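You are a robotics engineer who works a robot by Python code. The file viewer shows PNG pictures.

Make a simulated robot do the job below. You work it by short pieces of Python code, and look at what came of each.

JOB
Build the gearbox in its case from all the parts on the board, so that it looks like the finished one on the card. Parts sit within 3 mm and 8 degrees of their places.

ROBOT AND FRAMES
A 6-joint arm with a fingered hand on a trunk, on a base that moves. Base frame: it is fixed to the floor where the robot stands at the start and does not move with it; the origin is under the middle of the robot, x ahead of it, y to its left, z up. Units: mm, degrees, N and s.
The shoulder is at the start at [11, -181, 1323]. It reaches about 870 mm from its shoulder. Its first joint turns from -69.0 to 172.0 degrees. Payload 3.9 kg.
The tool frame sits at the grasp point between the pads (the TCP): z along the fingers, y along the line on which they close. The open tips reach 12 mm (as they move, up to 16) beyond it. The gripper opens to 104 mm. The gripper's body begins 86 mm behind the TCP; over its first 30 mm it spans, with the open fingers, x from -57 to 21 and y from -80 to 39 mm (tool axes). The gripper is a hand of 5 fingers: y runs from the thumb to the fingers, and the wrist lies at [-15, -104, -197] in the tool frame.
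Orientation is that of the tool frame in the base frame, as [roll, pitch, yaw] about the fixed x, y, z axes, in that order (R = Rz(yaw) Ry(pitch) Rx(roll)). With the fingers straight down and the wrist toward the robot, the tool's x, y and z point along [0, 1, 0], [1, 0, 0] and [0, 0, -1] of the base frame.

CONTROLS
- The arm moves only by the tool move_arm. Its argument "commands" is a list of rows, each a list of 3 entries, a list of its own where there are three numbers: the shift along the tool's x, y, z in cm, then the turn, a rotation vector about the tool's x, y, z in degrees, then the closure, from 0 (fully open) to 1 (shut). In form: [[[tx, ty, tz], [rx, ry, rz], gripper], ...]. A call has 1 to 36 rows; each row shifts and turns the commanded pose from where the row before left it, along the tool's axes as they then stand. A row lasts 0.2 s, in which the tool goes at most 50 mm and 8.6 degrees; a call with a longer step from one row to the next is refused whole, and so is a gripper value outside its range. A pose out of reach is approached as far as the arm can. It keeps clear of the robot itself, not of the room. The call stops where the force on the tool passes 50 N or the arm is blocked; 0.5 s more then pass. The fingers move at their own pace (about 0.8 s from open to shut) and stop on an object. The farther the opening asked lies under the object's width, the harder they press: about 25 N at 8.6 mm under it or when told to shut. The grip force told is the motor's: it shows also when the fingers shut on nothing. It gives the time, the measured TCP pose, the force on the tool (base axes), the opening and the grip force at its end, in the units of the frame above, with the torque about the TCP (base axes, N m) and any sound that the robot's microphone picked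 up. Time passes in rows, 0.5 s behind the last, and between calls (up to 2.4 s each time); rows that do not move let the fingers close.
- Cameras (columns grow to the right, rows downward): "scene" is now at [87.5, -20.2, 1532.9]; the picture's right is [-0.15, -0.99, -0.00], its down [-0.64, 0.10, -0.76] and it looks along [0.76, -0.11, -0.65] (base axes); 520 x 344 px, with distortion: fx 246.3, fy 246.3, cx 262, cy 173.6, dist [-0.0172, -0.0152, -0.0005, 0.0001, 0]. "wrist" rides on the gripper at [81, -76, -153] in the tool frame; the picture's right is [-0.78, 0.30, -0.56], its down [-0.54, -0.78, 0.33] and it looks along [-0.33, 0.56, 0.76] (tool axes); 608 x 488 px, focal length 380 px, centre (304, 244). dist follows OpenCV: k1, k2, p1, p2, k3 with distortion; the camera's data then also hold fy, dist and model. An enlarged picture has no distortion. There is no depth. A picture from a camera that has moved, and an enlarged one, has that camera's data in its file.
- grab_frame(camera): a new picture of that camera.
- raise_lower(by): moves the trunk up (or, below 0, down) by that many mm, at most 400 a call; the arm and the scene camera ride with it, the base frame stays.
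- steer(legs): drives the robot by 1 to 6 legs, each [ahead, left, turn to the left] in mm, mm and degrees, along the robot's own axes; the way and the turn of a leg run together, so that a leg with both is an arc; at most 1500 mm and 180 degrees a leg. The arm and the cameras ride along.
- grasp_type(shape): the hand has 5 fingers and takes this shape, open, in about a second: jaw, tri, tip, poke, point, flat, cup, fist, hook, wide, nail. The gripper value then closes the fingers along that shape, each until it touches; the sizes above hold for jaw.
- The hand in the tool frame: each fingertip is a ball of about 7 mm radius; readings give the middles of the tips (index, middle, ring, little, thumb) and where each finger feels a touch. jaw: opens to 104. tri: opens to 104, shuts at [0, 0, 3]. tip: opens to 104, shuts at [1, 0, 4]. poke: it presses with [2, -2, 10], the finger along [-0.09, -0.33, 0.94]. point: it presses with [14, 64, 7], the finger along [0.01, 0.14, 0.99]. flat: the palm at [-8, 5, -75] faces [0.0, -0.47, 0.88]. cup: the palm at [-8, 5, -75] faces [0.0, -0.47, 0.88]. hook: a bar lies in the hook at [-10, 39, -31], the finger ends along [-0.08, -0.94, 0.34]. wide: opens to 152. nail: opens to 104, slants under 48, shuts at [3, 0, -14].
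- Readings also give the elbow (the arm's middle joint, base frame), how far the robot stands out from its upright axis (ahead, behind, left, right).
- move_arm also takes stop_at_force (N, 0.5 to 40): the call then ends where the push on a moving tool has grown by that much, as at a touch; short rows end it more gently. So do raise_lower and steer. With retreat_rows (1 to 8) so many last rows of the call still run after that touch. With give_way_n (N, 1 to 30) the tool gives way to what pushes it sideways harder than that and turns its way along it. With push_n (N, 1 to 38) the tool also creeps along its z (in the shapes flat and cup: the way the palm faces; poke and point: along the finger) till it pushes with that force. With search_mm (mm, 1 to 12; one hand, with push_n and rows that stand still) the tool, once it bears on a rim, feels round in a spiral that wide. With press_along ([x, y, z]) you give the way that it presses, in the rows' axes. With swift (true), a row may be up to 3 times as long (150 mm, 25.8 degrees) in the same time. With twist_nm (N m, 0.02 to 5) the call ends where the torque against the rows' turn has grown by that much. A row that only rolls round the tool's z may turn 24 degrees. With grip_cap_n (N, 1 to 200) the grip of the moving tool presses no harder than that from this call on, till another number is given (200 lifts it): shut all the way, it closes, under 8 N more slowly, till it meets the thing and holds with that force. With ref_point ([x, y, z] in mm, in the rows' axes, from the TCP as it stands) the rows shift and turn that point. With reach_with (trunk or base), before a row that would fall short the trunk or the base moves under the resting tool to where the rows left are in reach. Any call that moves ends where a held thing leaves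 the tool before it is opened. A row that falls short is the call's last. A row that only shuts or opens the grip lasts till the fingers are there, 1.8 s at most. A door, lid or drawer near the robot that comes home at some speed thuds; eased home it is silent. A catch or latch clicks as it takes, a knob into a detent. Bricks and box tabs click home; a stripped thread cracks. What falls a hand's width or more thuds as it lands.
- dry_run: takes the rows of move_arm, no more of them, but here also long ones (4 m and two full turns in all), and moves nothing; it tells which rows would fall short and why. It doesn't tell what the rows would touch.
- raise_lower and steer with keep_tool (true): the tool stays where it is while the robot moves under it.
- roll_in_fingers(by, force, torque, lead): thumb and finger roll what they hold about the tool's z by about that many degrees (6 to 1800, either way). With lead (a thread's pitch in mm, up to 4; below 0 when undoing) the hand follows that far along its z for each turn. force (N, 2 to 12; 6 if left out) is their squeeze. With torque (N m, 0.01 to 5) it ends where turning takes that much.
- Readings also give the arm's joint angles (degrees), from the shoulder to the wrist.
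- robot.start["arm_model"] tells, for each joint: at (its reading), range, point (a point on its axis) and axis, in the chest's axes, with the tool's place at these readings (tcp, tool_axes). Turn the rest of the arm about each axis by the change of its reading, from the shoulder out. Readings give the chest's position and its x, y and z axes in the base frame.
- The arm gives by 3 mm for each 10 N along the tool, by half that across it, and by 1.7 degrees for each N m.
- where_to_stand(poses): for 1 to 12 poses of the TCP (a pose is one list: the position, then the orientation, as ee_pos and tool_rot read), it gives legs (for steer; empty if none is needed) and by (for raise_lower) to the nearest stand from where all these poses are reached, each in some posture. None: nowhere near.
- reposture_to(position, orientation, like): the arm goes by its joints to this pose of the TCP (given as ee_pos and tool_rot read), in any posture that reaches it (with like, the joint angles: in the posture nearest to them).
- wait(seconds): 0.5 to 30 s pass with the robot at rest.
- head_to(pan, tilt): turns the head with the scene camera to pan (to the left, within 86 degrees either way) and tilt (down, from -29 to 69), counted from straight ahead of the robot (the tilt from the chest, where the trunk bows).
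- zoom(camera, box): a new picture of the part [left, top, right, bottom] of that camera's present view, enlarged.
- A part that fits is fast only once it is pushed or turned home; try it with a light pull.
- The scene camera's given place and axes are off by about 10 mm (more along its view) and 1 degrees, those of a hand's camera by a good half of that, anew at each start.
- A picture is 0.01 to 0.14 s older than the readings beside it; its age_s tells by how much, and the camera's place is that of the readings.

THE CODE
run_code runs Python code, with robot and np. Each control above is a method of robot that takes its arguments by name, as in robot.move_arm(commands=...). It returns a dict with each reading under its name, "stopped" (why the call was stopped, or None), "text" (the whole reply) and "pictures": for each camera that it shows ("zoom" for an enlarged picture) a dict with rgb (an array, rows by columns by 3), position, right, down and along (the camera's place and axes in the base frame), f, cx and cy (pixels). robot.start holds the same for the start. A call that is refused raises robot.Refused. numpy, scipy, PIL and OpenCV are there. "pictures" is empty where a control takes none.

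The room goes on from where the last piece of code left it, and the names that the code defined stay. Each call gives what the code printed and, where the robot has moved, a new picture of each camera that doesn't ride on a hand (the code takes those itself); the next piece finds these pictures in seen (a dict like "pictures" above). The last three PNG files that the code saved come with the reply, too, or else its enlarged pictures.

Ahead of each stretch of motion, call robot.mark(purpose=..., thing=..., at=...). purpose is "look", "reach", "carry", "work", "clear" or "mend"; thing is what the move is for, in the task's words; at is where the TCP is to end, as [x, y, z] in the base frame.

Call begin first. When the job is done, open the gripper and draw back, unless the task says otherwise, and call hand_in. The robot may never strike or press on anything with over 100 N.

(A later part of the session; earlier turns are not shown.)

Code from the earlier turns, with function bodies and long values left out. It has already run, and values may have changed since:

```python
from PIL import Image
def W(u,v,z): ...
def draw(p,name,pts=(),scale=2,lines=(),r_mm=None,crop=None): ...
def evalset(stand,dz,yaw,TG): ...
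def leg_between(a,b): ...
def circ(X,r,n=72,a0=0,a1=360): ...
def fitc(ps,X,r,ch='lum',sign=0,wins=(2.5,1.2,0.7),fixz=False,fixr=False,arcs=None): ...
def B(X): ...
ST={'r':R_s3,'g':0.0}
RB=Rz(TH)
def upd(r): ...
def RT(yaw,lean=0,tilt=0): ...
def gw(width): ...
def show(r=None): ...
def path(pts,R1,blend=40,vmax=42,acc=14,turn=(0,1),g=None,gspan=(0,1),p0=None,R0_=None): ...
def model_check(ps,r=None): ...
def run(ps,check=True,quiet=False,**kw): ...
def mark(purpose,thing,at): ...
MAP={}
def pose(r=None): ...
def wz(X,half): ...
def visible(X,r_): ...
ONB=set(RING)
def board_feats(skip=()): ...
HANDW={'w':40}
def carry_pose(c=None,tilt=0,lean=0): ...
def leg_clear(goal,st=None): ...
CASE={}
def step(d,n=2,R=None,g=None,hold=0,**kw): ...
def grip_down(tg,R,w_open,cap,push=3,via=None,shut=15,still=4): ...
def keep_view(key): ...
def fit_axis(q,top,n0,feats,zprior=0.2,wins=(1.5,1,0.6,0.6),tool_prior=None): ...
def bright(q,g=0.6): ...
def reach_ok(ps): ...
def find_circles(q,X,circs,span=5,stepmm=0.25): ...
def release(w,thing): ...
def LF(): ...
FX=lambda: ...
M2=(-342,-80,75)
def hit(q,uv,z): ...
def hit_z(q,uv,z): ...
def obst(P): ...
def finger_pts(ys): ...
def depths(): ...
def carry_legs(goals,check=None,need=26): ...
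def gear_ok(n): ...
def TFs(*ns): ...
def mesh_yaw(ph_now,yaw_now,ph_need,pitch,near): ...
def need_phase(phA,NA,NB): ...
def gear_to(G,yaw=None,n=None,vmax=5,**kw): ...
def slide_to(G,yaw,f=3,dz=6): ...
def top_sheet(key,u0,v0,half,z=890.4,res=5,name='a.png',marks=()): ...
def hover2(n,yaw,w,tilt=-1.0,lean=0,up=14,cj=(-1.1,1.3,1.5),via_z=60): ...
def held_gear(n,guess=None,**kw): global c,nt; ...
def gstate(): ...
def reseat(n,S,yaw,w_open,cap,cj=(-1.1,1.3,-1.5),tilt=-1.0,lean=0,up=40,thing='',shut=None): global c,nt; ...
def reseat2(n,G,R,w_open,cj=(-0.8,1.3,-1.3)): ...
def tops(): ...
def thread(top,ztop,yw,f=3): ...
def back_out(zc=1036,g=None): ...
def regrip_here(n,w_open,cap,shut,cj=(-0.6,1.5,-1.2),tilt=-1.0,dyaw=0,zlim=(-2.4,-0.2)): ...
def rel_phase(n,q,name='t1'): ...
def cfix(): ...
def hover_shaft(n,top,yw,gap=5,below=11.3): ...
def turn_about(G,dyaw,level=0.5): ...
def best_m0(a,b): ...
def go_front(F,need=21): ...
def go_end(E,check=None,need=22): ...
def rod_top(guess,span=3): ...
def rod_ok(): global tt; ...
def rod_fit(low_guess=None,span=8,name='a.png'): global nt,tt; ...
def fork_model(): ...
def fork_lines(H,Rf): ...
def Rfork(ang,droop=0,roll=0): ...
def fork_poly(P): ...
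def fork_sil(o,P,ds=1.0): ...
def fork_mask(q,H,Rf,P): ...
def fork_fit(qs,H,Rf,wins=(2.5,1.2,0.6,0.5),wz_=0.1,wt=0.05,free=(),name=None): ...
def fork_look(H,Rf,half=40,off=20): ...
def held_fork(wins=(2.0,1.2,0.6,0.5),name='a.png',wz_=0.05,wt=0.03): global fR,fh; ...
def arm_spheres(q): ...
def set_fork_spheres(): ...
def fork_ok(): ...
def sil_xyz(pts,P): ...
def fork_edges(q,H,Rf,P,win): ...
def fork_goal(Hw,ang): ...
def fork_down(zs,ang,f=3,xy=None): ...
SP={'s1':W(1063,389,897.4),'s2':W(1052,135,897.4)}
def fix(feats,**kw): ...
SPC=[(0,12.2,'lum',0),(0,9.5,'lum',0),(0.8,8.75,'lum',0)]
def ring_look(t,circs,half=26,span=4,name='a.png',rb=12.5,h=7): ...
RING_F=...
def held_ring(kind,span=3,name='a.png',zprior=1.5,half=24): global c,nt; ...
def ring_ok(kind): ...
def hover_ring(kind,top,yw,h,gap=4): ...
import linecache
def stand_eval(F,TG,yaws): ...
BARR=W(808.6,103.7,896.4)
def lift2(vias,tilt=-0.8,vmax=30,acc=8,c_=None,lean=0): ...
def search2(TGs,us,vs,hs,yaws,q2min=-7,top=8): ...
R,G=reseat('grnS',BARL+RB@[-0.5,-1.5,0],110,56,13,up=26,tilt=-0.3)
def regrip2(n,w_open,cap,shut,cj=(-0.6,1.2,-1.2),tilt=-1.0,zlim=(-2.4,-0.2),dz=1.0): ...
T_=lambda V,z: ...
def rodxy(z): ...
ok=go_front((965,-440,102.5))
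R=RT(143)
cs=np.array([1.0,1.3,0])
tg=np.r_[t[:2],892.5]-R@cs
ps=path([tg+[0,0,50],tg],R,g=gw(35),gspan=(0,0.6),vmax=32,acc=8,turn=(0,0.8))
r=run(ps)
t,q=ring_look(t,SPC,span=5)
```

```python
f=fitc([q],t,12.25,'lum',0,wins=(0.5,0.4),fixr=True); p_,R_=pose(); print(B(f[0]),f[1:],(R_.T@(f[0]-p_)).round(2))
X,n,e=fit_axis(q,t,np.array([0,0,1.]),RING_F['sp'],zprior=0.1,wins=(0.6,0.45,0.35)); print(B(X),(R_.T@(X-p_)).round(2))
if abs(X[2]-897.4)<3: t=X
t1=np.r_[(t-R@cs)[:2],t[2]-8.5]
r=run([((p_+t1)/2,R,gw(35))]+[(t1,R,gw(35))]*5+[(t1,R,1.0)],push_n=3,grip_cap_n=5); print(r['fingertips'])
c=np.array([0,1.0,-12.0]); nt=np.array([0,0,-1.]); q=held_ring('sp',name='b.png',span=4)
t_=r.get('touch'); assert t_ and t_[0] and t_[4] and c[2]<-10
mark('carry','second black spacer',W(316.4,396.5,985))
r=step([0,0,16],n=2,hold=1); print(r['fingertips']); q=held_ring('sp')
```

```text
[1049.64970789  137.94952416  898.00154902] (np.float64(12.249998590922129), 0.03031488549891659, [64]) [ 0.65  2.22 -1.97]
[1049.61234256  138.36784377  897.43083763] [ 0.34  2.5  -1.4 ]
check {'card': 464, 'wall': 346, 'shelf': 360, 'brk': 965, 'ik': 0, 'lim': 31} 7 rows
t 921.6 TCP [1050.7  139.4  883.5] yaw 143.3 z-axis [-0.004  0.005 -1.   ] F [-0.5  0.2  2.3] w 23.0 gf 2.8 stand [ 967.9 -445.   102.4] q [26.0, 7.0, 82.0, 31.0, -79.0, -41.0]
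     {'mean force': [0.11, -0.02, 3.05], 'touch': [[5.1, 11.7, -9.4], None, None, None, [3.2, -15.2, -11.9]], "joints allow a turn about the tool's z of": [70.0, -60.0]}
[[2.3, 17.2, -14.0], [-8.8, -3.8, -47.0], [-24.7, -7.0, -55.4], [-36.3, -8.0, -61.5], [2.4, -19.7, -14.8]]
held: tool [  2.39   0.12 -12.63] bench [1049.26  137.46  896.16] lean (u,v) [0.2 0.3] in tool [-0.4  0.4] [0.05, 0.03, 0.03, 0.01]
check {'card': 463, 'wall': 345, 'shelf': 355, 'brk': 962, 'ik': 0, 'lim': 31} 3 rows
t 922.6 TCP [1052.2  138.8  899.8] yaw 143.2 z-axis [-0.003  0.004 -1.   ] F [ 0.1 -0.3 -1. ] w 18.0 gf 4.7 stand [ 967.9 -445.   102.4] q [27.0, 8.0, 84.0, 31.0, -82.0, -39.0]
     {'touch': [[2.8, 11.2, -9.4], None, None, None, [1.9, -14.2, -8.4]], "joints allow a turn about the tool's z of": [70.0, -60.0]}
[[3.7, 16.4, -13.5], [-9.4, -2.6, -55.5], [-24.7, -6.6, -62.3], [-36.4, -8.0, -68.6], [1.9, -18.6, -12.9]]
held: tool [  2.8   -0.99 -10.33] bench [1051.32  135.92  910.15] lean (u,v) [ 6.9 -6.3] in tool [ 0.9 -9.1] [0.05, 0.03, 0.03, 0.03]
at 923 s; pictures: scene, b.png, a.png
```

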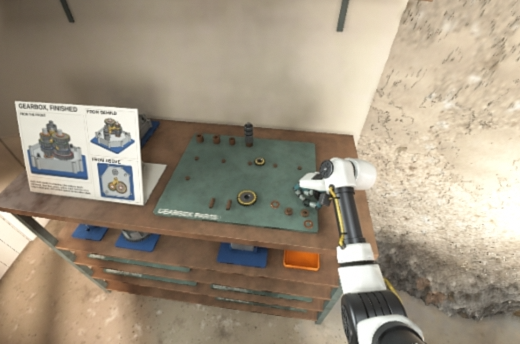

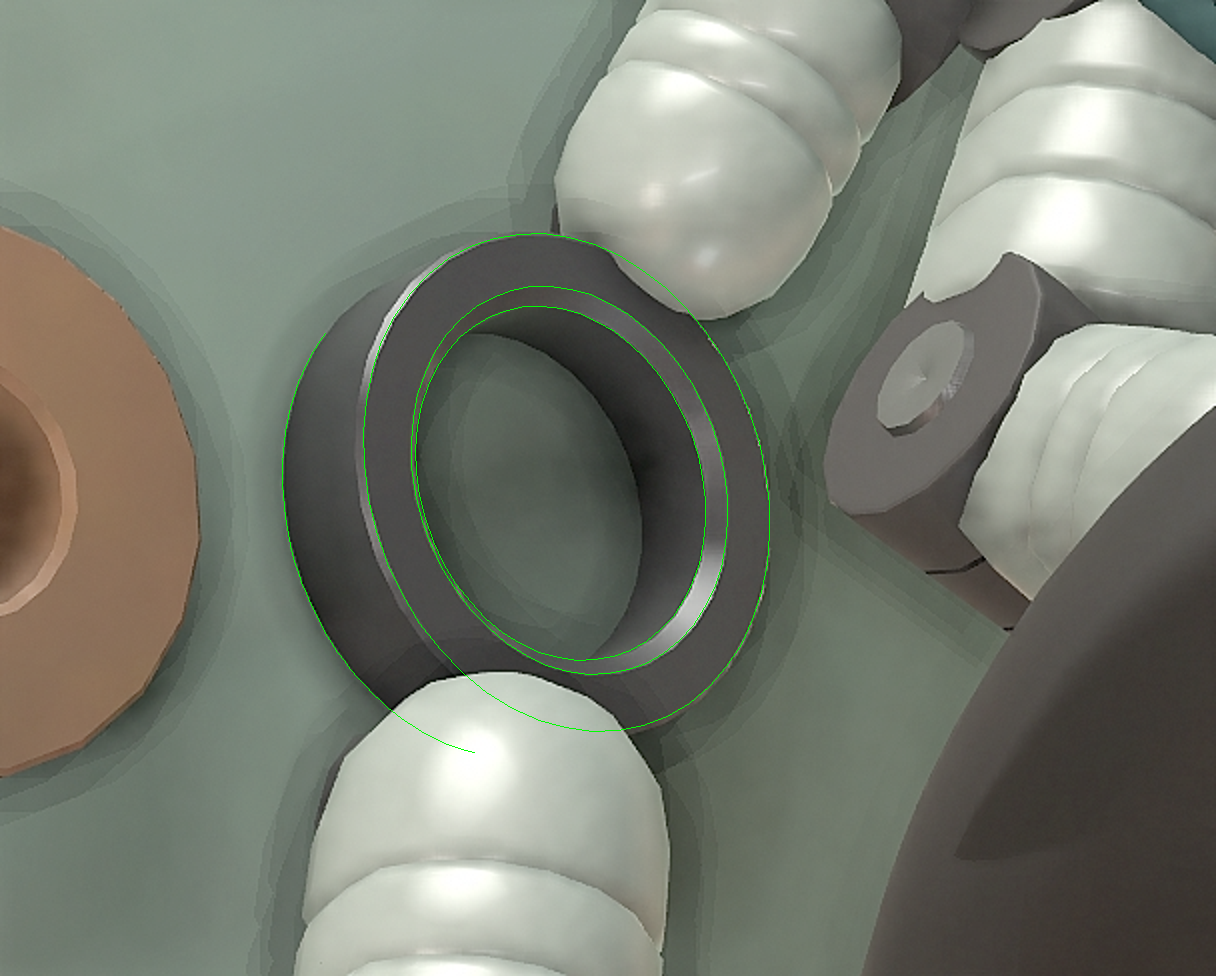

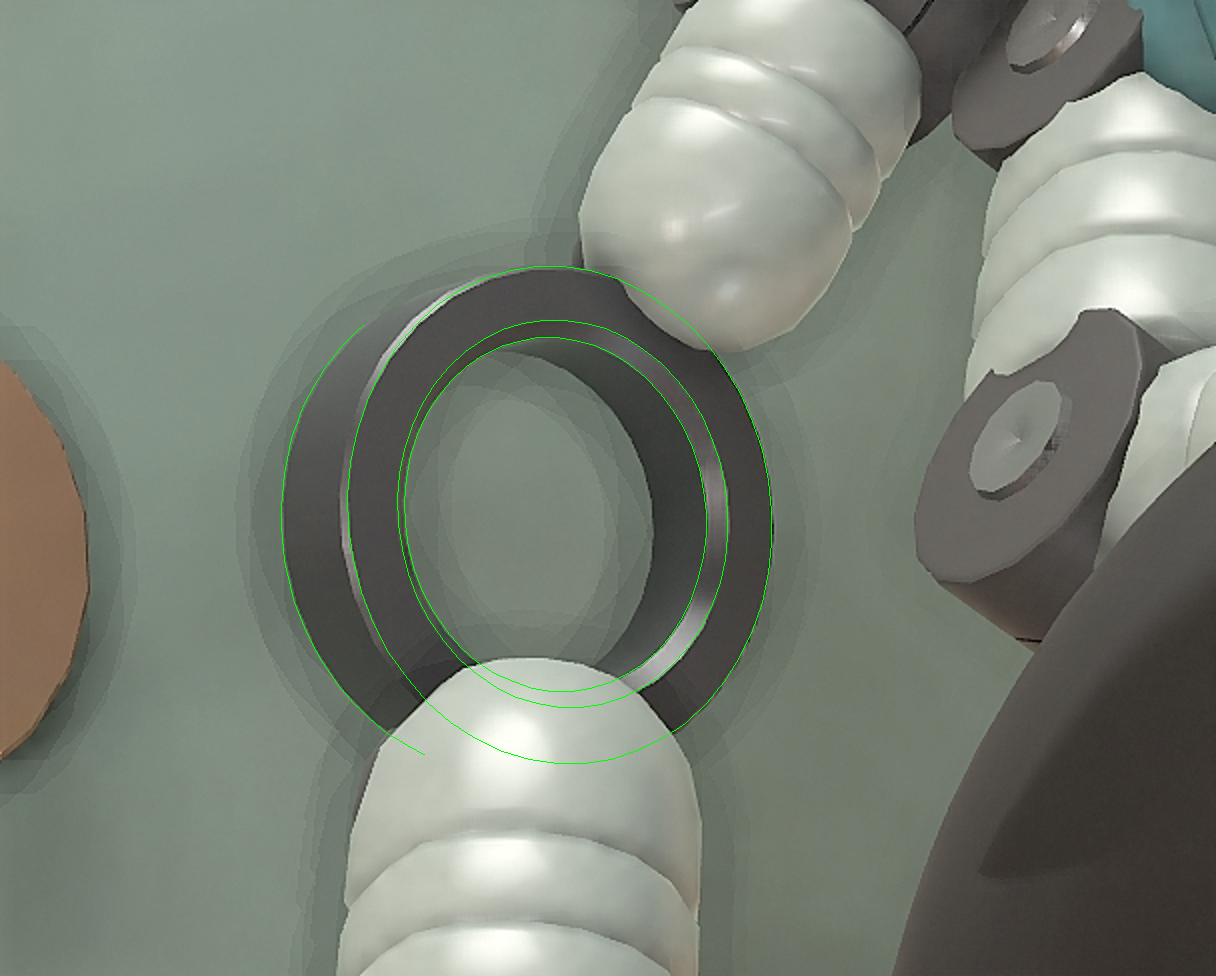

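```python
HANDW['w']=21
r=lift2([([[0,0,70]],(0.25,1)),([[0,0,25],[10,40,70]],(0.4,1))],tilt=0,vmax=32); q=held_ring('sp',name=None)
t_=r.get('touch'); assert t_ and t_[0] and t_[4] and c[2]<-9.6 and abs(np.degrees(nt[1]))<13
ok=go_end((-338,232,31),ring_ok('sp')); print(ok); show()
e=cfix(); tops(); q=held_ring('sp')
Rf0=Rfork(-115.5,-4,0); H0=W(291.5,446.3,982); q=wz(H0+Rf0@[27,0,-8],45); H,Rf,_,a=fork_fit([q],H0,Rf0,wins=(2.5,1.2,0.6,0.5),wz_=0.05,wt=0.03,name='b.png')
print('hub bottom',B(H-16*Rf[:,2]).round(2),'prong centre',B(H+Rf@[54.1,0,-16]).round(2),'at gear edge',B(H+Rf@[27,0,-16]).round(2))
```

```text
via [[0, 0, 70]] (0.25, 1)
check {'card': 444, 'wall': 346, 'shelf': 294, 'brk': 914, 'ik': 0, 'lim': 14} 12 rows
t 925.3 TCP [1041.6  122.4 1059. ] yaw 92.6 z-axis [ 0.002  0.    -1.   ] F [-0.5 -0.3  0.5] w 18.1 gf 5.1 stand [ 967.9 -445.   102.4] q [32.0, -10.0, 104.0, -16.0, -98.0, 4.0]
     {'touch': [[2.1, 11.2, -8.0], None, None, None, [0.8, -14.4, -6.5]], "joints allow a turn about the tool's z of": [10.0, -80.0]}
held: tool [ 2.7  -0.74 -9.92] bench [1038.87  121.54 1068.95] lean (u,v) [-0.9 -9. ] in tool [ 1.2 -9. ] [0.05, 0.04, 0.05, 0.03]
drove [-151.5, 1313.4, -24.41] -> [-155.7, 1321.1, -23.7] stand [-342.2 -612.4   78.7] clear {'card': 154, 'wall': 366, 'brk': 582, 'shelf': 291, 'base': 161, 'basewall': 69, 'shafts': 287} t 932.6  {} gf 5.0
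held: tool [  2.94   0.04 -10.17] bench [ -43.55 -120.07 1069.6 ] lean (u,v) [-3.9 -5.9] in tool [ 1.3 -6.8] [0.05, 0.03, 0.02, 0.02]
    [[1.7, 12.3, -9.0], None, None, None, [1.9, -12.6, -7.6]]
drove [518.6, 120.9, -3.71] -> [514.8, 115.1, -4.6] stand [-333.1  -85.2   74.1] clear {'card': 69, 'wall': 103, 'brk': 168, 'shelf': 112, 'base': 67, 'basewall': 58, 'shafts': 555} t 937.3  {} gf 5.2
held: tool [ 2.42 -0.25 -9.89] bench [  -0.    380.15 1069.51] lean (u,v) [-5.1 -6.9] in tool [ 1.5 -8.4] [0.08, 0.02, 0.03, 0.03]
    [[1.7, 10.4, -8.6], None, None, None, [1.0, -13.0, -8.3]]
drove [254.8, 201.4, -43.11] -> [250.8, 199.7, -43.1] stand [-339.   227.8   31. ] clear {'card': 56, 'wall': 110, 'brk': 111, 'shelf': 102, 'base': 54, 'basewall': 36, 'shafts': 333} t 940.4  {} gf 4.9
held: tool [ 2.61 -0.35 -9.73] bench [ 225.21  338.05 1068.75] lean (u,v) [-9.5 -1.5] in tool [ 1.8 -9.2] [0.07, 0.03, 0.03, 0.02]
    [[2.5, 11.7, -8.7], None, None, None, [1.5, -12.9, -8.6]]
True
t 940.4 TCP [ 223.4  338.  1059.3] yaw 21.3 z-axis [ 0.002 -0.001 -1.   ] F [0.4 0.4 0.6] w 18.0 gf 4.9 stand [-339.   227.8   31. ] q [32.0, -10.0, 104.0, -16.0, -98.0, 5.0]
     {'touch': [[2.5, 11.7, -8.7], None, None, None, [1.5, -12.9, -8.6]]}
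fix(7): true TCP [ 224.82  336.8  1058.82] yaw 21.48 z-axis [ 0.003 -0.001 -1.   ] bias [-2.1 -3.   0.8] [ 0.01 -0.04  0.17] res 0.04
topL [ 266.67  396.38 1008.4 ] 0.13 [53]
topR [ 316.25  396.28 1008.4 ] 0.05 [72]
held: tool [ 2.61 -0.34 -9.74] bench [ 223.51  339.12 1068.56] lean (u,v) [-9.3 -1.4] in tool [ 2. -9.] [0.09, 0.03, 0.02, 0.03]
fork hub [292.59 446.72 980.83] dir -113.87 droop -1.7 roll 1.0 n 103 res 0.065 sd [0.2  0.03 0.28 0.18 0.31 0.1 ] {}
hub bottom [292.66 446.16 964.84] prong centre [270.78 396.71 966.46] at gear edge [281.74 421.48 965.65]
at 940 s; pictures: scene, a.png, b.png
```

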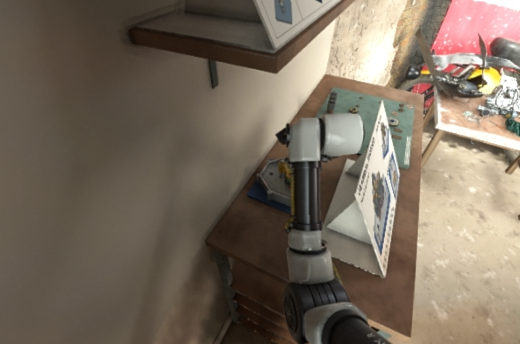

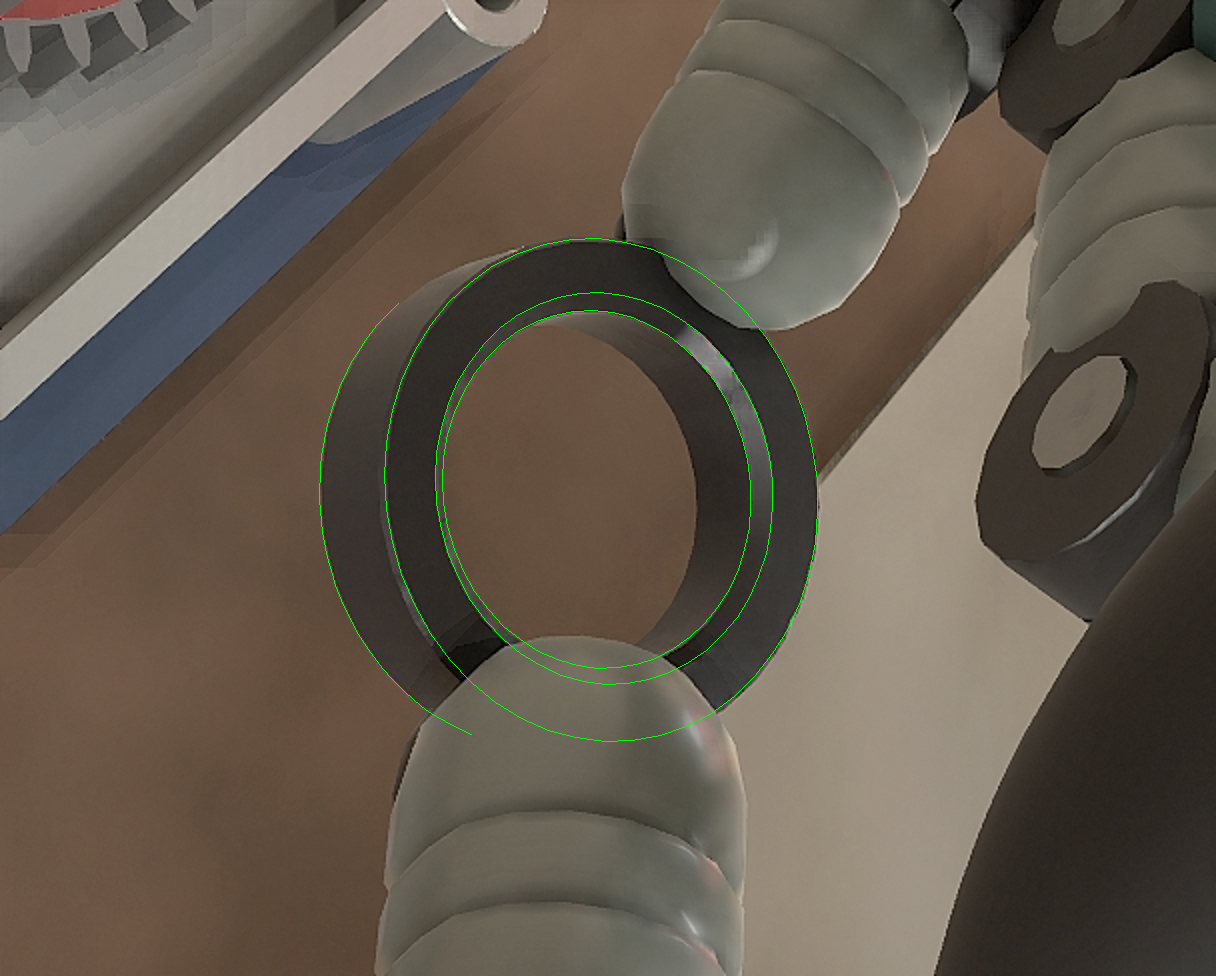

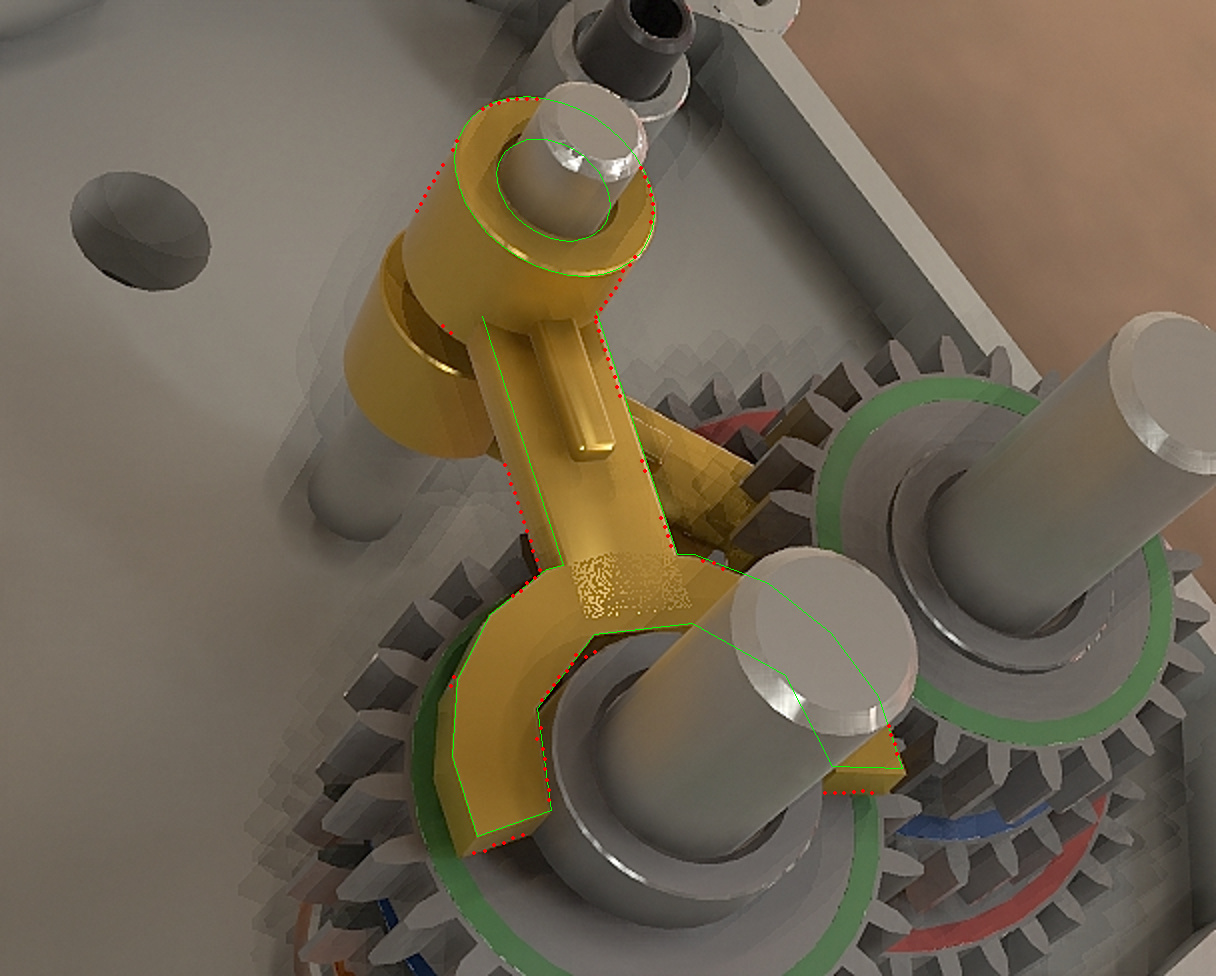

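```python
q=hover_ring('sp','topR',48,7)
p_,R_=pose(); print('off',(RB.T@(p_+R_@c-CASE['topR'])).round(2))
```

```text
check {'card': 9, 'wall': 104, 'shelf': 105, 'brk': 116, 'ik': 0, 'lim': 15} 8 rows
t 942.3 TCP [ 317.4  391.7 1009.2] yaw 48.1 z-axis [-0.131 -0.089 -0.987] F [ 0.8  1.  -0.3] w 18.0 gf 5.2 stand [-339.   227.7   31. ] q [52.0, -0.0, 61.0, 9.0, -86.0, -14.0]
     {'touch': [[2.1, 10.4, -8.3], None, None, None, [2.0, -12.3, -8.0]], "joints allow a turn about the tool's z of": [80.0, -40.0]}
fix(7): true TCP [ 316.78  391.51 1009.59] yaw 48.15 z-axis [-0.129 -0.092 -0.987] bias [-2.7 -3.2  1.2] [-0.15 -0.2   0.23] res 0.05
held: tool [ 2.69 -0.36 -9.69] bench [ 315.8   393.95 1019.31] lean (u,v) [-0.3 -0.2] in tool [ 2.  -9.2] [0.09, 0.02, 0.04, 0.04]
off [-0.45 -2.33 10.91]
at 942 s; pictures: scene, a.png
```

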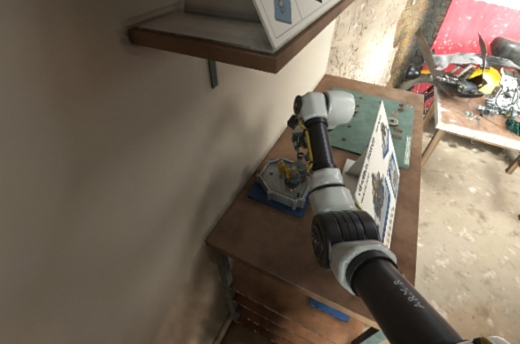

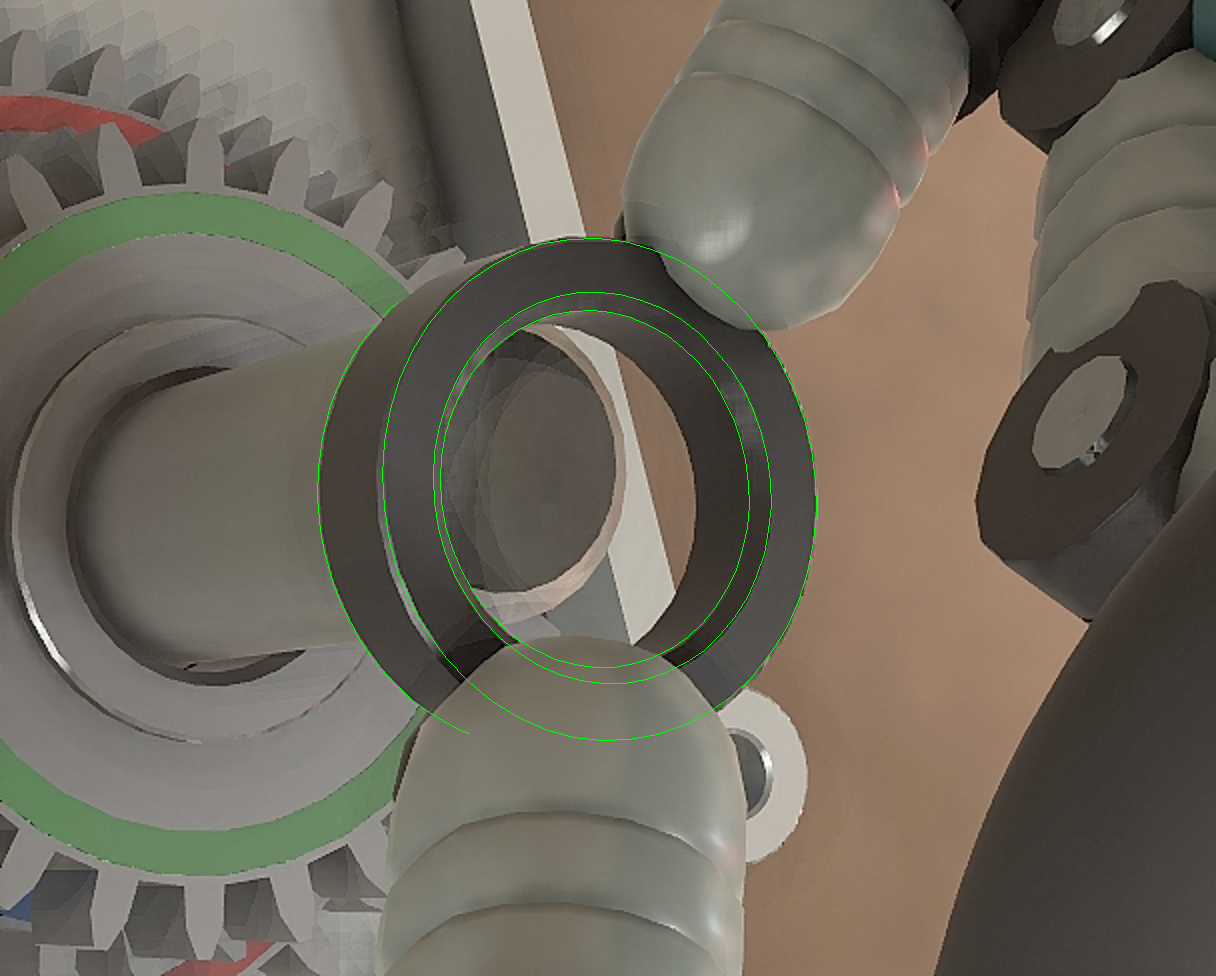

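```python
Rl,tg=gear_to(np.r_[CASE['topR'][:2],1017.3],42)
r=run(path([tg],Rl,vmax=3,acc=2))
e=cfix(); q=held_ring('sp',name=None); p_,R_=pose(); off=RB.T@(p_+R_@c-CASE['topR']); print('off',off.round(2))
r=thread('topR',1005.5,42,f=2.5)
q=held_ring('sp',span=1.5); print(ST['r'].get('touch'))
```

```text
check {'card': 11, 'wall': 107, 'shelf': 130, 'brk': 126, 'ik': 0, 'lim': 22} 2 rows
t 943.0 TCP [ 316.8  394.8 1007.7] yaw 42.4 z-axis [-0.143 -0.089 -0.986] F [-0.9 -0.1  0.7] w 18.0 gf 4.6 stand [-339.   227.7   31. ] q [52.0, -2.0, 60.0, 5.0, -85.0, -8.0]
     {'touch': [[2.2, 10.9, -8.6], None, None, None, [1.8, -12.5, -7.7]], "joints allow a turn about the tool's z of": [70.0, -40.0]}
fix(7): true TCP [ 316.2   394.36 1006.94] yaw 42.36 z-axis [-0.145 -0.087 -0.986] bias [-3.3 -3.6  0.4] [-0.08 -0.13  0.13] res 0.04
held: tool [ 2.71 -0.35 -9.74] bench [ 315.53  396.99 1016.69] lean (u,v) [0.4 0.7] in tool [ 2.1 -8.8] [0.07, 0.03, 0.03, 0.02]
off [-0.72  0.71  8.29]
check {'card': 15, 'wall': 108, 'shelf': 135, 'brk': 127, 'ik': 0, 'lim': 22} 3 rows
t 944.1 TCP [317.7 395.4 997. ] yaw 41.8 z-axis [-0.141 -0.073 -0.987] F [ 0.4  0.5 -0.2] w 18.0 gf 4.7 stand [-339.   227.7   31. ] q [51.0, -1.0, 60.0, 6.0, -83.0, -8.0]
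     {'touch': [[1.6, 11.0, -9.4], None, None, None, [2.0, -12.9, -8.8]], "joints allow a turn about the tool's z of": [80.0, -40.0]}
held: tool [  2.87  -0.73 -10.62] bench [ 316.75  397.88 1007.74] lean (u,v) [ 3.3 -2.3] in tool [-1.6 -7.9] [0.05, 0.11, 0.06, 0.11]
[[1.6, 11.0, -9.4], None, None, None, [2.0, -12.9, -8.8]]
at 944 s; pictures: scene, a.png
```

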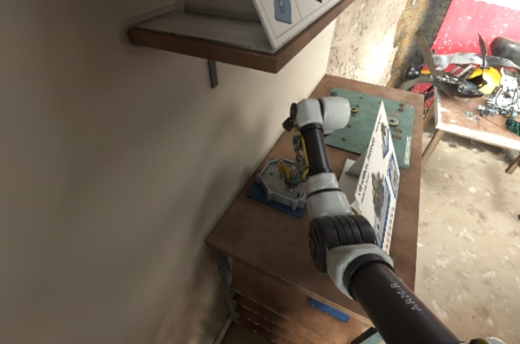

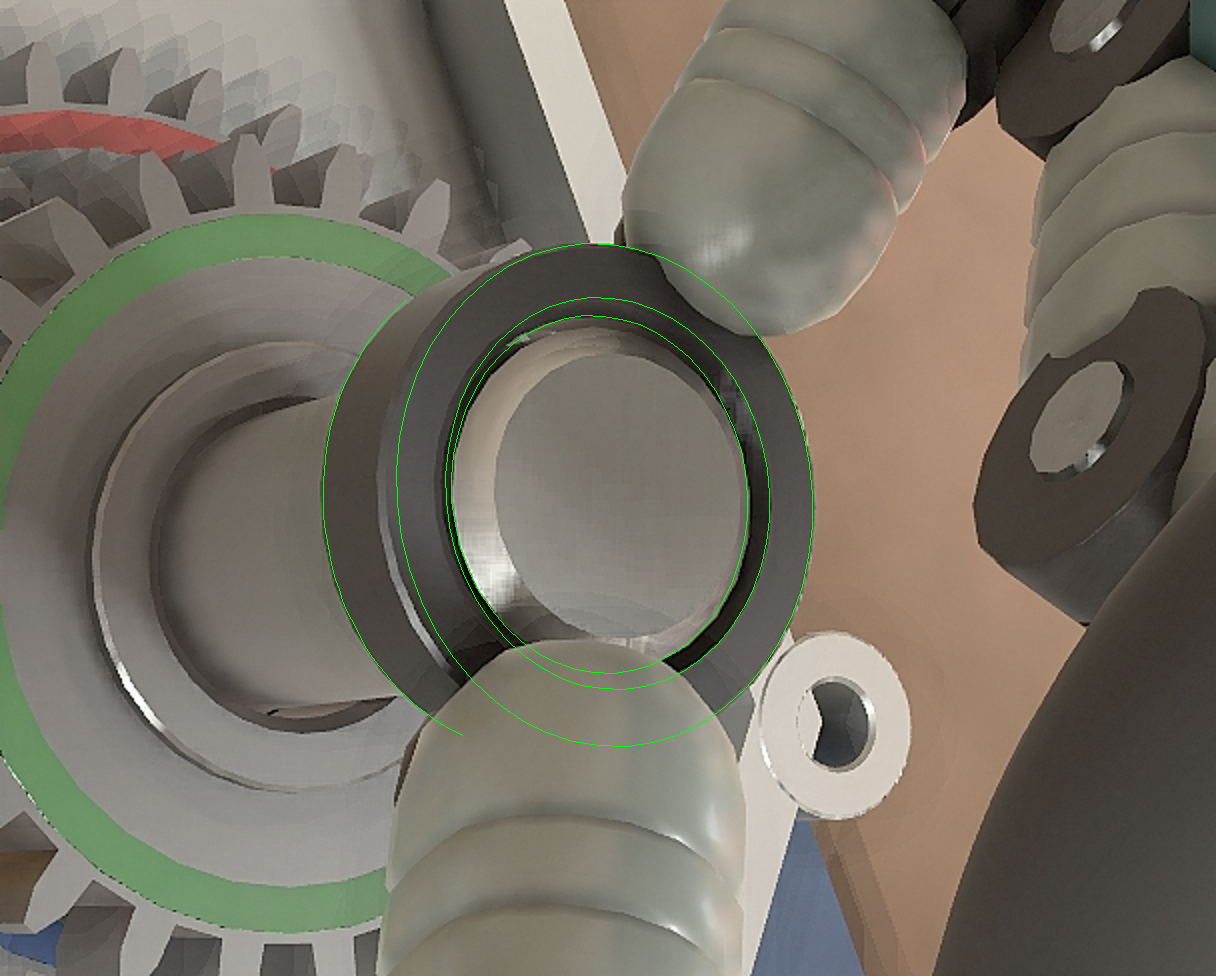

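```python
p_,R_=pose()
r=run([(p_-[0,0,2],R_,1.0),(p_-[0,0,4],R_,1.0)],stop_at_force=2.5)
r=release(34,'second black spacer')
e=cfix()
X=np.r_[CASE['grnS'][:2],976.5]; q=wz(X+[0,0,6],26)
draw(bright(q,0.6),'a.png',lines=[circ(X,12.25),circ(X,9.55),(circ(X-[0,0,7],12.5),(255,0,0)),(circ(CASE['grnS'],20.75),(255,255,0))],scale=2)
p0,R0_=pose(); cpw,Rc_=carry_pose()
ps=path([np.r_[p0[:2],1020],cpw],Rc_,turn=(0.1,0.9),blend=12,vmax=36,acc=10); print(model_check(ps),[B(p).round().tolist() for p,_,_ in ps[:4]])
```

```text
check {'card': 16, 'wall': 106, 'shelf': 145, 'brk': 130, 'ik': 0, 'lim': 22} 2 rows
t 946.6 TCP [316.7 394.1 992.1] yaw 41.8 z-axis [-0.141 -0.073 -0.987] F [ 1.  -0.2  0. ] w 18.0 gf 4.9 stand [-339.   227.7   31. ] q [50.0, -1.0, 60.0, 5.0, -82.0, -8.0]
     {'touch': [[1.9, 11.0, -8.7], None, None, None, [1.8, -13.6, -7.9]], "joints allow a turn about the tool's z of": [80.0, -40.0]}
check {'card': 16, 'wall': 108, 'shelf': 148, 'brk': 131, 'ik': 0, 'lim': 22} 1 rows
t 948.1 TCP [316.9 394.2 992.3] yaw 41.8 z-axis [-0.141 -0.073 -0.987] F [ 0.2 -0.8 -0.2] w 34.0 gf 0.1 stand [-339.   227.7   31. ] q [51.0, -1.0, 60.0, 6.0, -82.0, -8.0]
     {'mean force': [-0.23, 0.21, 0.19], "joints allow a turn about the tool's z of": [80.0, -40.0]}
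fix(6): true TCP [317.08 394.08 992.76] yaw 41.86 z-axis [-0.139 -0.073 -0.988] bias [-3.2 -3.8  0.9] [-0.06 -0.26  0.21] res 0.04
{'card': 15, 'wall': 108, 'shelf': 103, 'brk': 109, 'ik': 0, 'lim': 14} [[317.0, 394.0, 1002.0], [314.0, 392.0, 1019.0], [293.0, 380.0, 1030.0], [268.0, 365.0, 1041.0]]
at 948 s; pictures: scene, a.png
```

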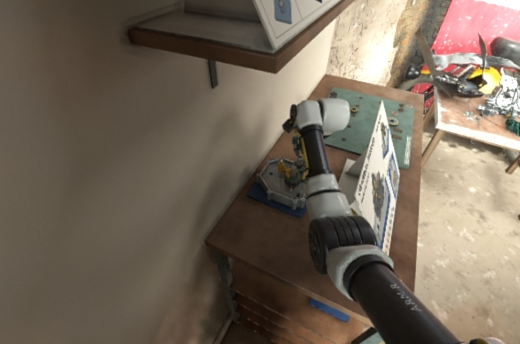

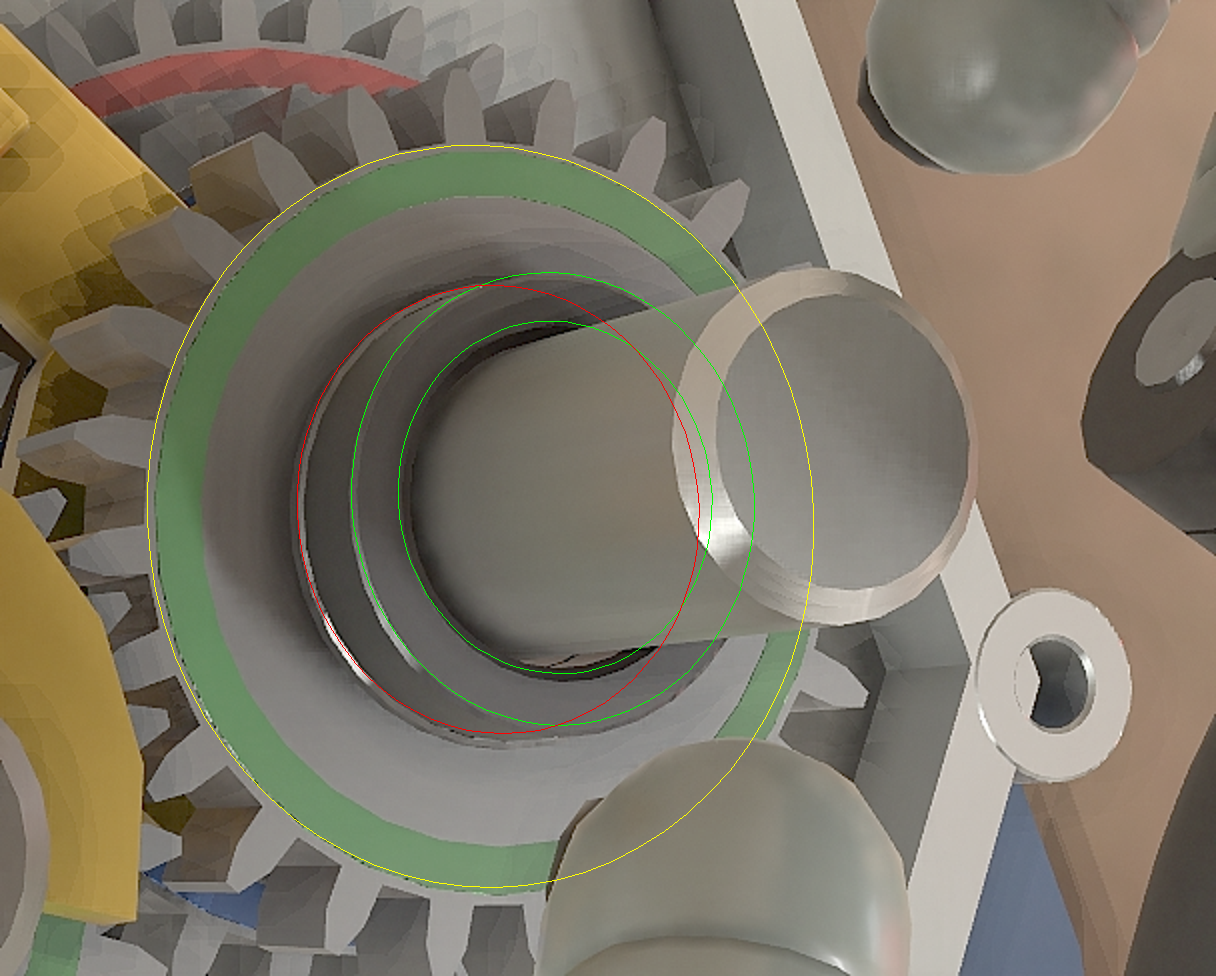

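```python
r=run(ps)
HANDW['w']=50
for F in [(720,-370,103),(740,-365,105),(700,-370,100),(760,-360,104),(780,-360,102)]:
    m=best_m0(np.array(M2,float),F); print(F,stand_eval(F,[(879,312,903)],(100,110)),stand_eval(F,[(808.6,103.7,906)],(105,115)),stand_eval(F,[(998,103,906)],(105,)),leg_clear(F,np.array(m,float))[0]['card'])
```

```text
check {'card': 15, 'wall': 108, 'shelf': 103, 'brk': 109, 'ik': 0, 'lim': 14} 7 rows
t 950.1 TCP [ 223.2  340.5 1059.1] yaw 21.0 z-axis [ 0.006  0.001 -1.   ] F [-0.9  0.3 -1.1] w 34.0 gf 0.1 stand [-339.   227.7   31. ] q [32.0, -11.0, 103.0, -17.0, -98.0, 5.0]
     {"joints allow a turn about the tool's z of": [10.0, -80.0]}
(720, -370, 103) [(100, (177, 32, [35, 9, 65, 8, -64, -1])), (110, (178, 34, [36, 11, 64, 17, -65, -13]))] [(105, (238, 15, [3, -8, 114, -5, -80, -5])), (115, (234, 20, [3, -3, 115, 5, -82, -12]))] [(105, (387, 27, [-15, 45, 117, 32, -59, 19]))] 56
(740, -365, 105) [(100, (177, 32, [33, 9, 69, 7, -65, 2])), (110, (178, 34, [34, 11, 68, 16, -66, -10]))] [(105, (238, 13, [2, -10, 115, -8, -80, -4])), (115, (234, 17, [2, -6, 116, 1, -82, -11]))] [(105, (387, 25, [-18, 45, 119, 29, -59, 24]))] 55
(700, -370, 100) [(100, (177, 31, [38, 8, 61, 9, -63, -4])), (110, (178, 33, [39, 10, 60, 18, -64, -16]))] [(105, (238, 16, [4, -7, 114, -3, -80, -7])), (115, (234, 20, [4, -3, 114, 7, -83, -14]))] [(105, (386, 30, [-10, 42, 114, 35, -61, 12]))] 58
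(760, -360, 104) [(100, (177, 28, [33, 5, 69, 3, -65, 2])), (110, (178, 30, [34, 7, 68, 12, -66, -9]))] [(105, (238, 7, [2, -16, 114, -13, -78, -8])), (115, (234, 11, [3, -12, 115, -3, -81, -15]))] [(105, (386, 24, [-14, 36, 120, 25, -66, 18]))] 56
(780, -360, 102) [(100, (177, 24, [36, 1, 65, -1, -64, 2])), (110, (178, 26, [37, 3, 65, 9, -65, -10]))] [(105, (238, 0, [4, -23, 111, -17, -76, -11])), (115, (234, 4, [5, -19, 112, -8, -80, -19]))] [(105, (386, 24, [-8, 25, 120, 21, -73, 10]))] 60
at 950 s; pictures: scene
```

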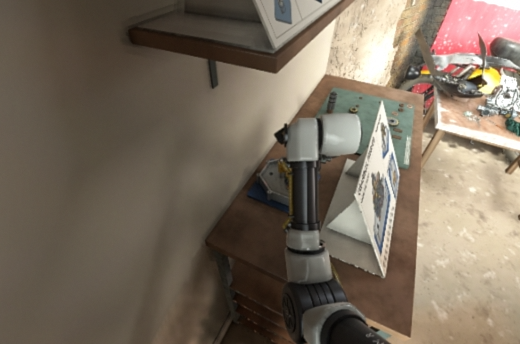

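```python
CUR='yelS'; F=(700,-402,102); HANDW['w']=36
print(stand_eval(F,[(879,312,903)],(108,)),stand_eval(F,[(808.6,103.7,906)],(108,)))
mark('reach','small yellow gear',MAP['yelS']+[0,0,1.5])
ok=go_front(F); print(ok); show()
r=upd(robot.grasp_type(shape='tri')); ST['g']=0.0
e=fix(board_feats())
X=MAP['yelS']; q=wz(X,36); X=find_circles(q,X,[(0,15.8,'yellow',-1)],6); print(B(X),visible(X,16))
cj=np.array((-0.8,1.3,1.8)); R=RT(108,0,0.5); tg=MAP['yelS']-R@cj
ps=path([tg+[0,0,60],tg],R,g=gw(52)); t=BARR+[0,0,12.5]
ps2=ps+path([tg+[0,0,30],t+[0,0,30],t-[0,0,4]],R,p0=tg,R0_=R,vmax=30,acc=8); print(reach_ok(ps2))
assert np.linalg.norm(X-MAP['yelS'])<3 and reach_ok(ps2)
R,tg=hover2('yelS',108,52,tilt=0.5,cj=(-0.8,1.3,1.8))
Image.fromarray(bright(wz(MAP['yelS'],48),0.8)['rgb']).resize((912,732),Image.BICUBIC).save('w.png')
```

```text
[(108, (178, 34, [46, 11, 48, 17, -58, -16]))] [(108, (239, 22, [7, -1, 109, 3, -80, -6]))]
drove [-253.8, -187.4, 43.99] -> [-250.0, -187.6, 44.7] stand [-337.7  -77.    75.7] clear {'card': 55, 'wall': 99, 'brk': 111, 'shelf': 102, 'base': 55, 'basewall': 34, 'shafts': 329} t 953.1  {} gf 0.2
drove [-508.7, -121.6, 2.29] -> [-515.8, -122.7, 3.0] stand [-332.2 -607.1   78.7] clear {'card': 67, 'wall': 94, 'brk': 166, 'shelf': 110, 'base': 62, 'basewall': 65, 'shafts': 559} t 956.9  {} gf 0.0
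drove [200.1, -1040.6, 23.29] -> [200.5, -1016.1, 25.7] stand [ 669.6 -380.9  104.4] clear {'card': 64, 'wall': 322, 'brk': 541, 'shelf': 264, 'base': 118, 'basewall': 72, 'shafts': 184} t 962.5  {} gf 0.0
True
t 962.5 TCP [ 728.1  187.5 1059.9] yaw 93.8 z-axis [-0.002 -0.    -1.   ] F [-0.2  0.4 -0.7] w 34.0 gf 0.0 stand [ 669.6 -380.9  104.4] q [32.0, -11.0, 103.0, -17.0, -98.0, 5.0]
   no features
[874.31938886 312.13312563 901.50000009] False
True
Traceback (most recent call last):
  File "code287", line 12, in <module>
    assert np.linalg.norm(X-MAP['yelS'])<3 and reach_ok(ps2)
           ^^^^^^^^^^^^^^^^^^^^^^^^^^^^^^^^^^^^^^^^^^^^^^^^^
AssertionError
at 963 s; pictures: scene, 2337_zoom.png
```

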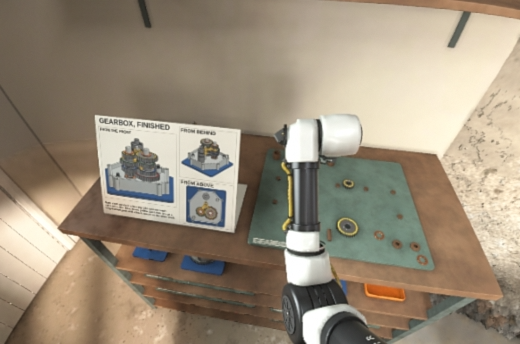

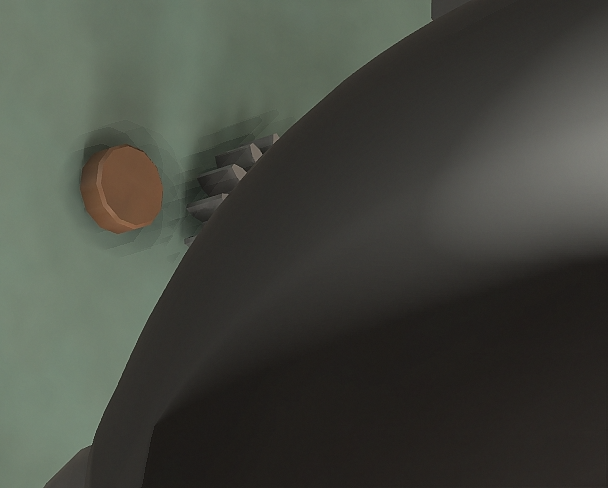

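```python
R,tg=hover2('yelS',108,52,tilt=0.5,cj=(-0.8,1.3,1.8))
Image.fromarray(bright(wz(MAP['yelS'],48),0.8)['rgb']).resize((912,732),Image.BICUBIC).save('w.png')
```

```text
check {'card': 160, 'wall': 178, 'shelf': 228, 'brk': 628, 'ik': 0, 'lim': 15} 10 rows
t 966.0 TCP [881.4 311.  918.9] yaw 108.0 z-axis [-0.    -0.011 -1.   ] F [-0.3 -0.4  0.1] w 51.6 gf 0.0 stand [ 669.4 -381.   104.4] q [39.0, 18.0, 62.0, 22.0, -65.0, -13.0]
     {"joints allow a turn about the tool's z of": [90.0, -30.0]}
fix(1): true TCP [881.18 310.22 917.7 ] yaw 108.01 z-axis [-0.    -0.011 -1.   ] bias [ 0.6 -4.7  0.1] [-0.    0.01  0.  ] res 0.02
yelS moved [0.01 0.   0.  ] r 15.802
tips [[8.5, 33.7, 3.5], [-9.2, 33.0, 4.3], [-24.7, -7.3, -56.2], [-36.7, -7.1, -62.1], [0.0, -33.8, 2.4]]
at 966 s; pictures: scene, w.png
```

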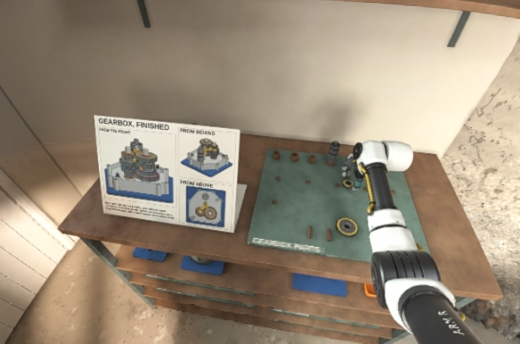

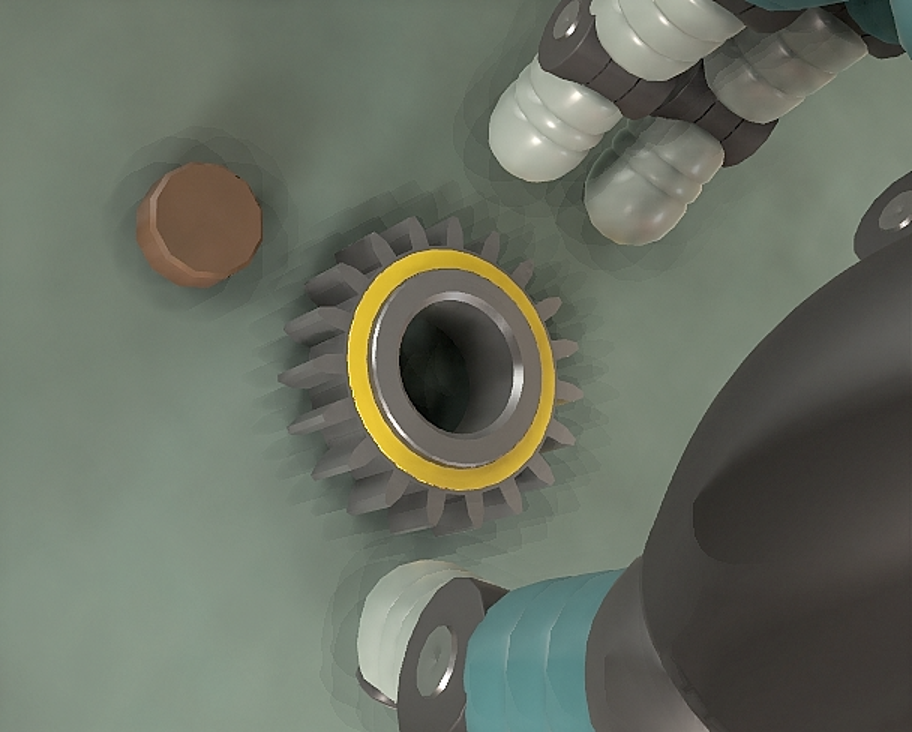

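```python
r=grip_down(tg,R,48,cap=12,push=6,shut=27.5,still=3)
c=np.array([-0.5,1.3,1.8]); q=held_gear('yelS'); depths(); t_=r.get('touch')
assert t_[0] and t_[1] and t_[4] and c[2]<3.2
ONB.discard('yelS'); HANDW['w']=36
mark('carry','small yellow gear: to the bar for a deeper grip',BARR+[0,0,13])
R,G=reseat('yelS',BARR+RB@[0,-1.5,0],108,46,12,up=30,tilt=-0.3); depths()
e=fix(board_feats()); q=held_gear('yelS')
p_,R_=pose(); draw(bright(wz(G,48),0.8),'a.png',lines=[np.array([W(803.6,86,896.4),W(813.6,86,896.4),W(813.6,121.5,896.4),W(803.6,121.5,896.4),W(803.6,86,896.4)])],scale=1.5)
```

```text
check {'card': 263, 'wall': 178, 'shelf': 269, 'brk': 737, 'ik': 0, 'lim': 40} 7 rows
t 968.0 TCP [878.6 311.9 901.7] yaw 107.8 z-axis [ 0.005 -0.004 -1.   ] F [-0.1 -0.5  5.7] w 36.1 gf 6.9 stand [ 669.4 -381.   104.4] q [39.0, 17.0, 58.0, 21.0, -62.0, -14.0]
     {'mean force': [-0.19, -0.74, 6.57], 'touch': [[12.2, 24.6, 11.1], None, None, None, [3.6, -29.8, 9.7]], "joints allow a turn about the tool's z of": [80.0, -30.0]}
tips [[8.3, 23.7, 4.1], [-9.4, 22.5, 4.1], [-25.1, -7.8, -54.8], [-37.3, -8.0, -61.9], [0.1, -29.0, 2.0]]
held: tool [-0.28 -0.17  2.07] bench [878.92 311.85 899.63] lean (u,v) [-0.  -0.1]
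touch depth/radius [(11.1, 28.6), None, None, None, (9.3, 28.5)] tilt in tool [-0.1 -0.4]
Traceback (most recent call last):
  File "code289", line 4, in <module>
    assert t_[0] and t_[1] and t_[4] and c[2]<3.2
           ^^^^^^^^^^^^^^^^^^^^^^^^^^^^^^^^^^^^^^
AssertionError
at 968 s; pictures: scene, 2348_zoom.png
```

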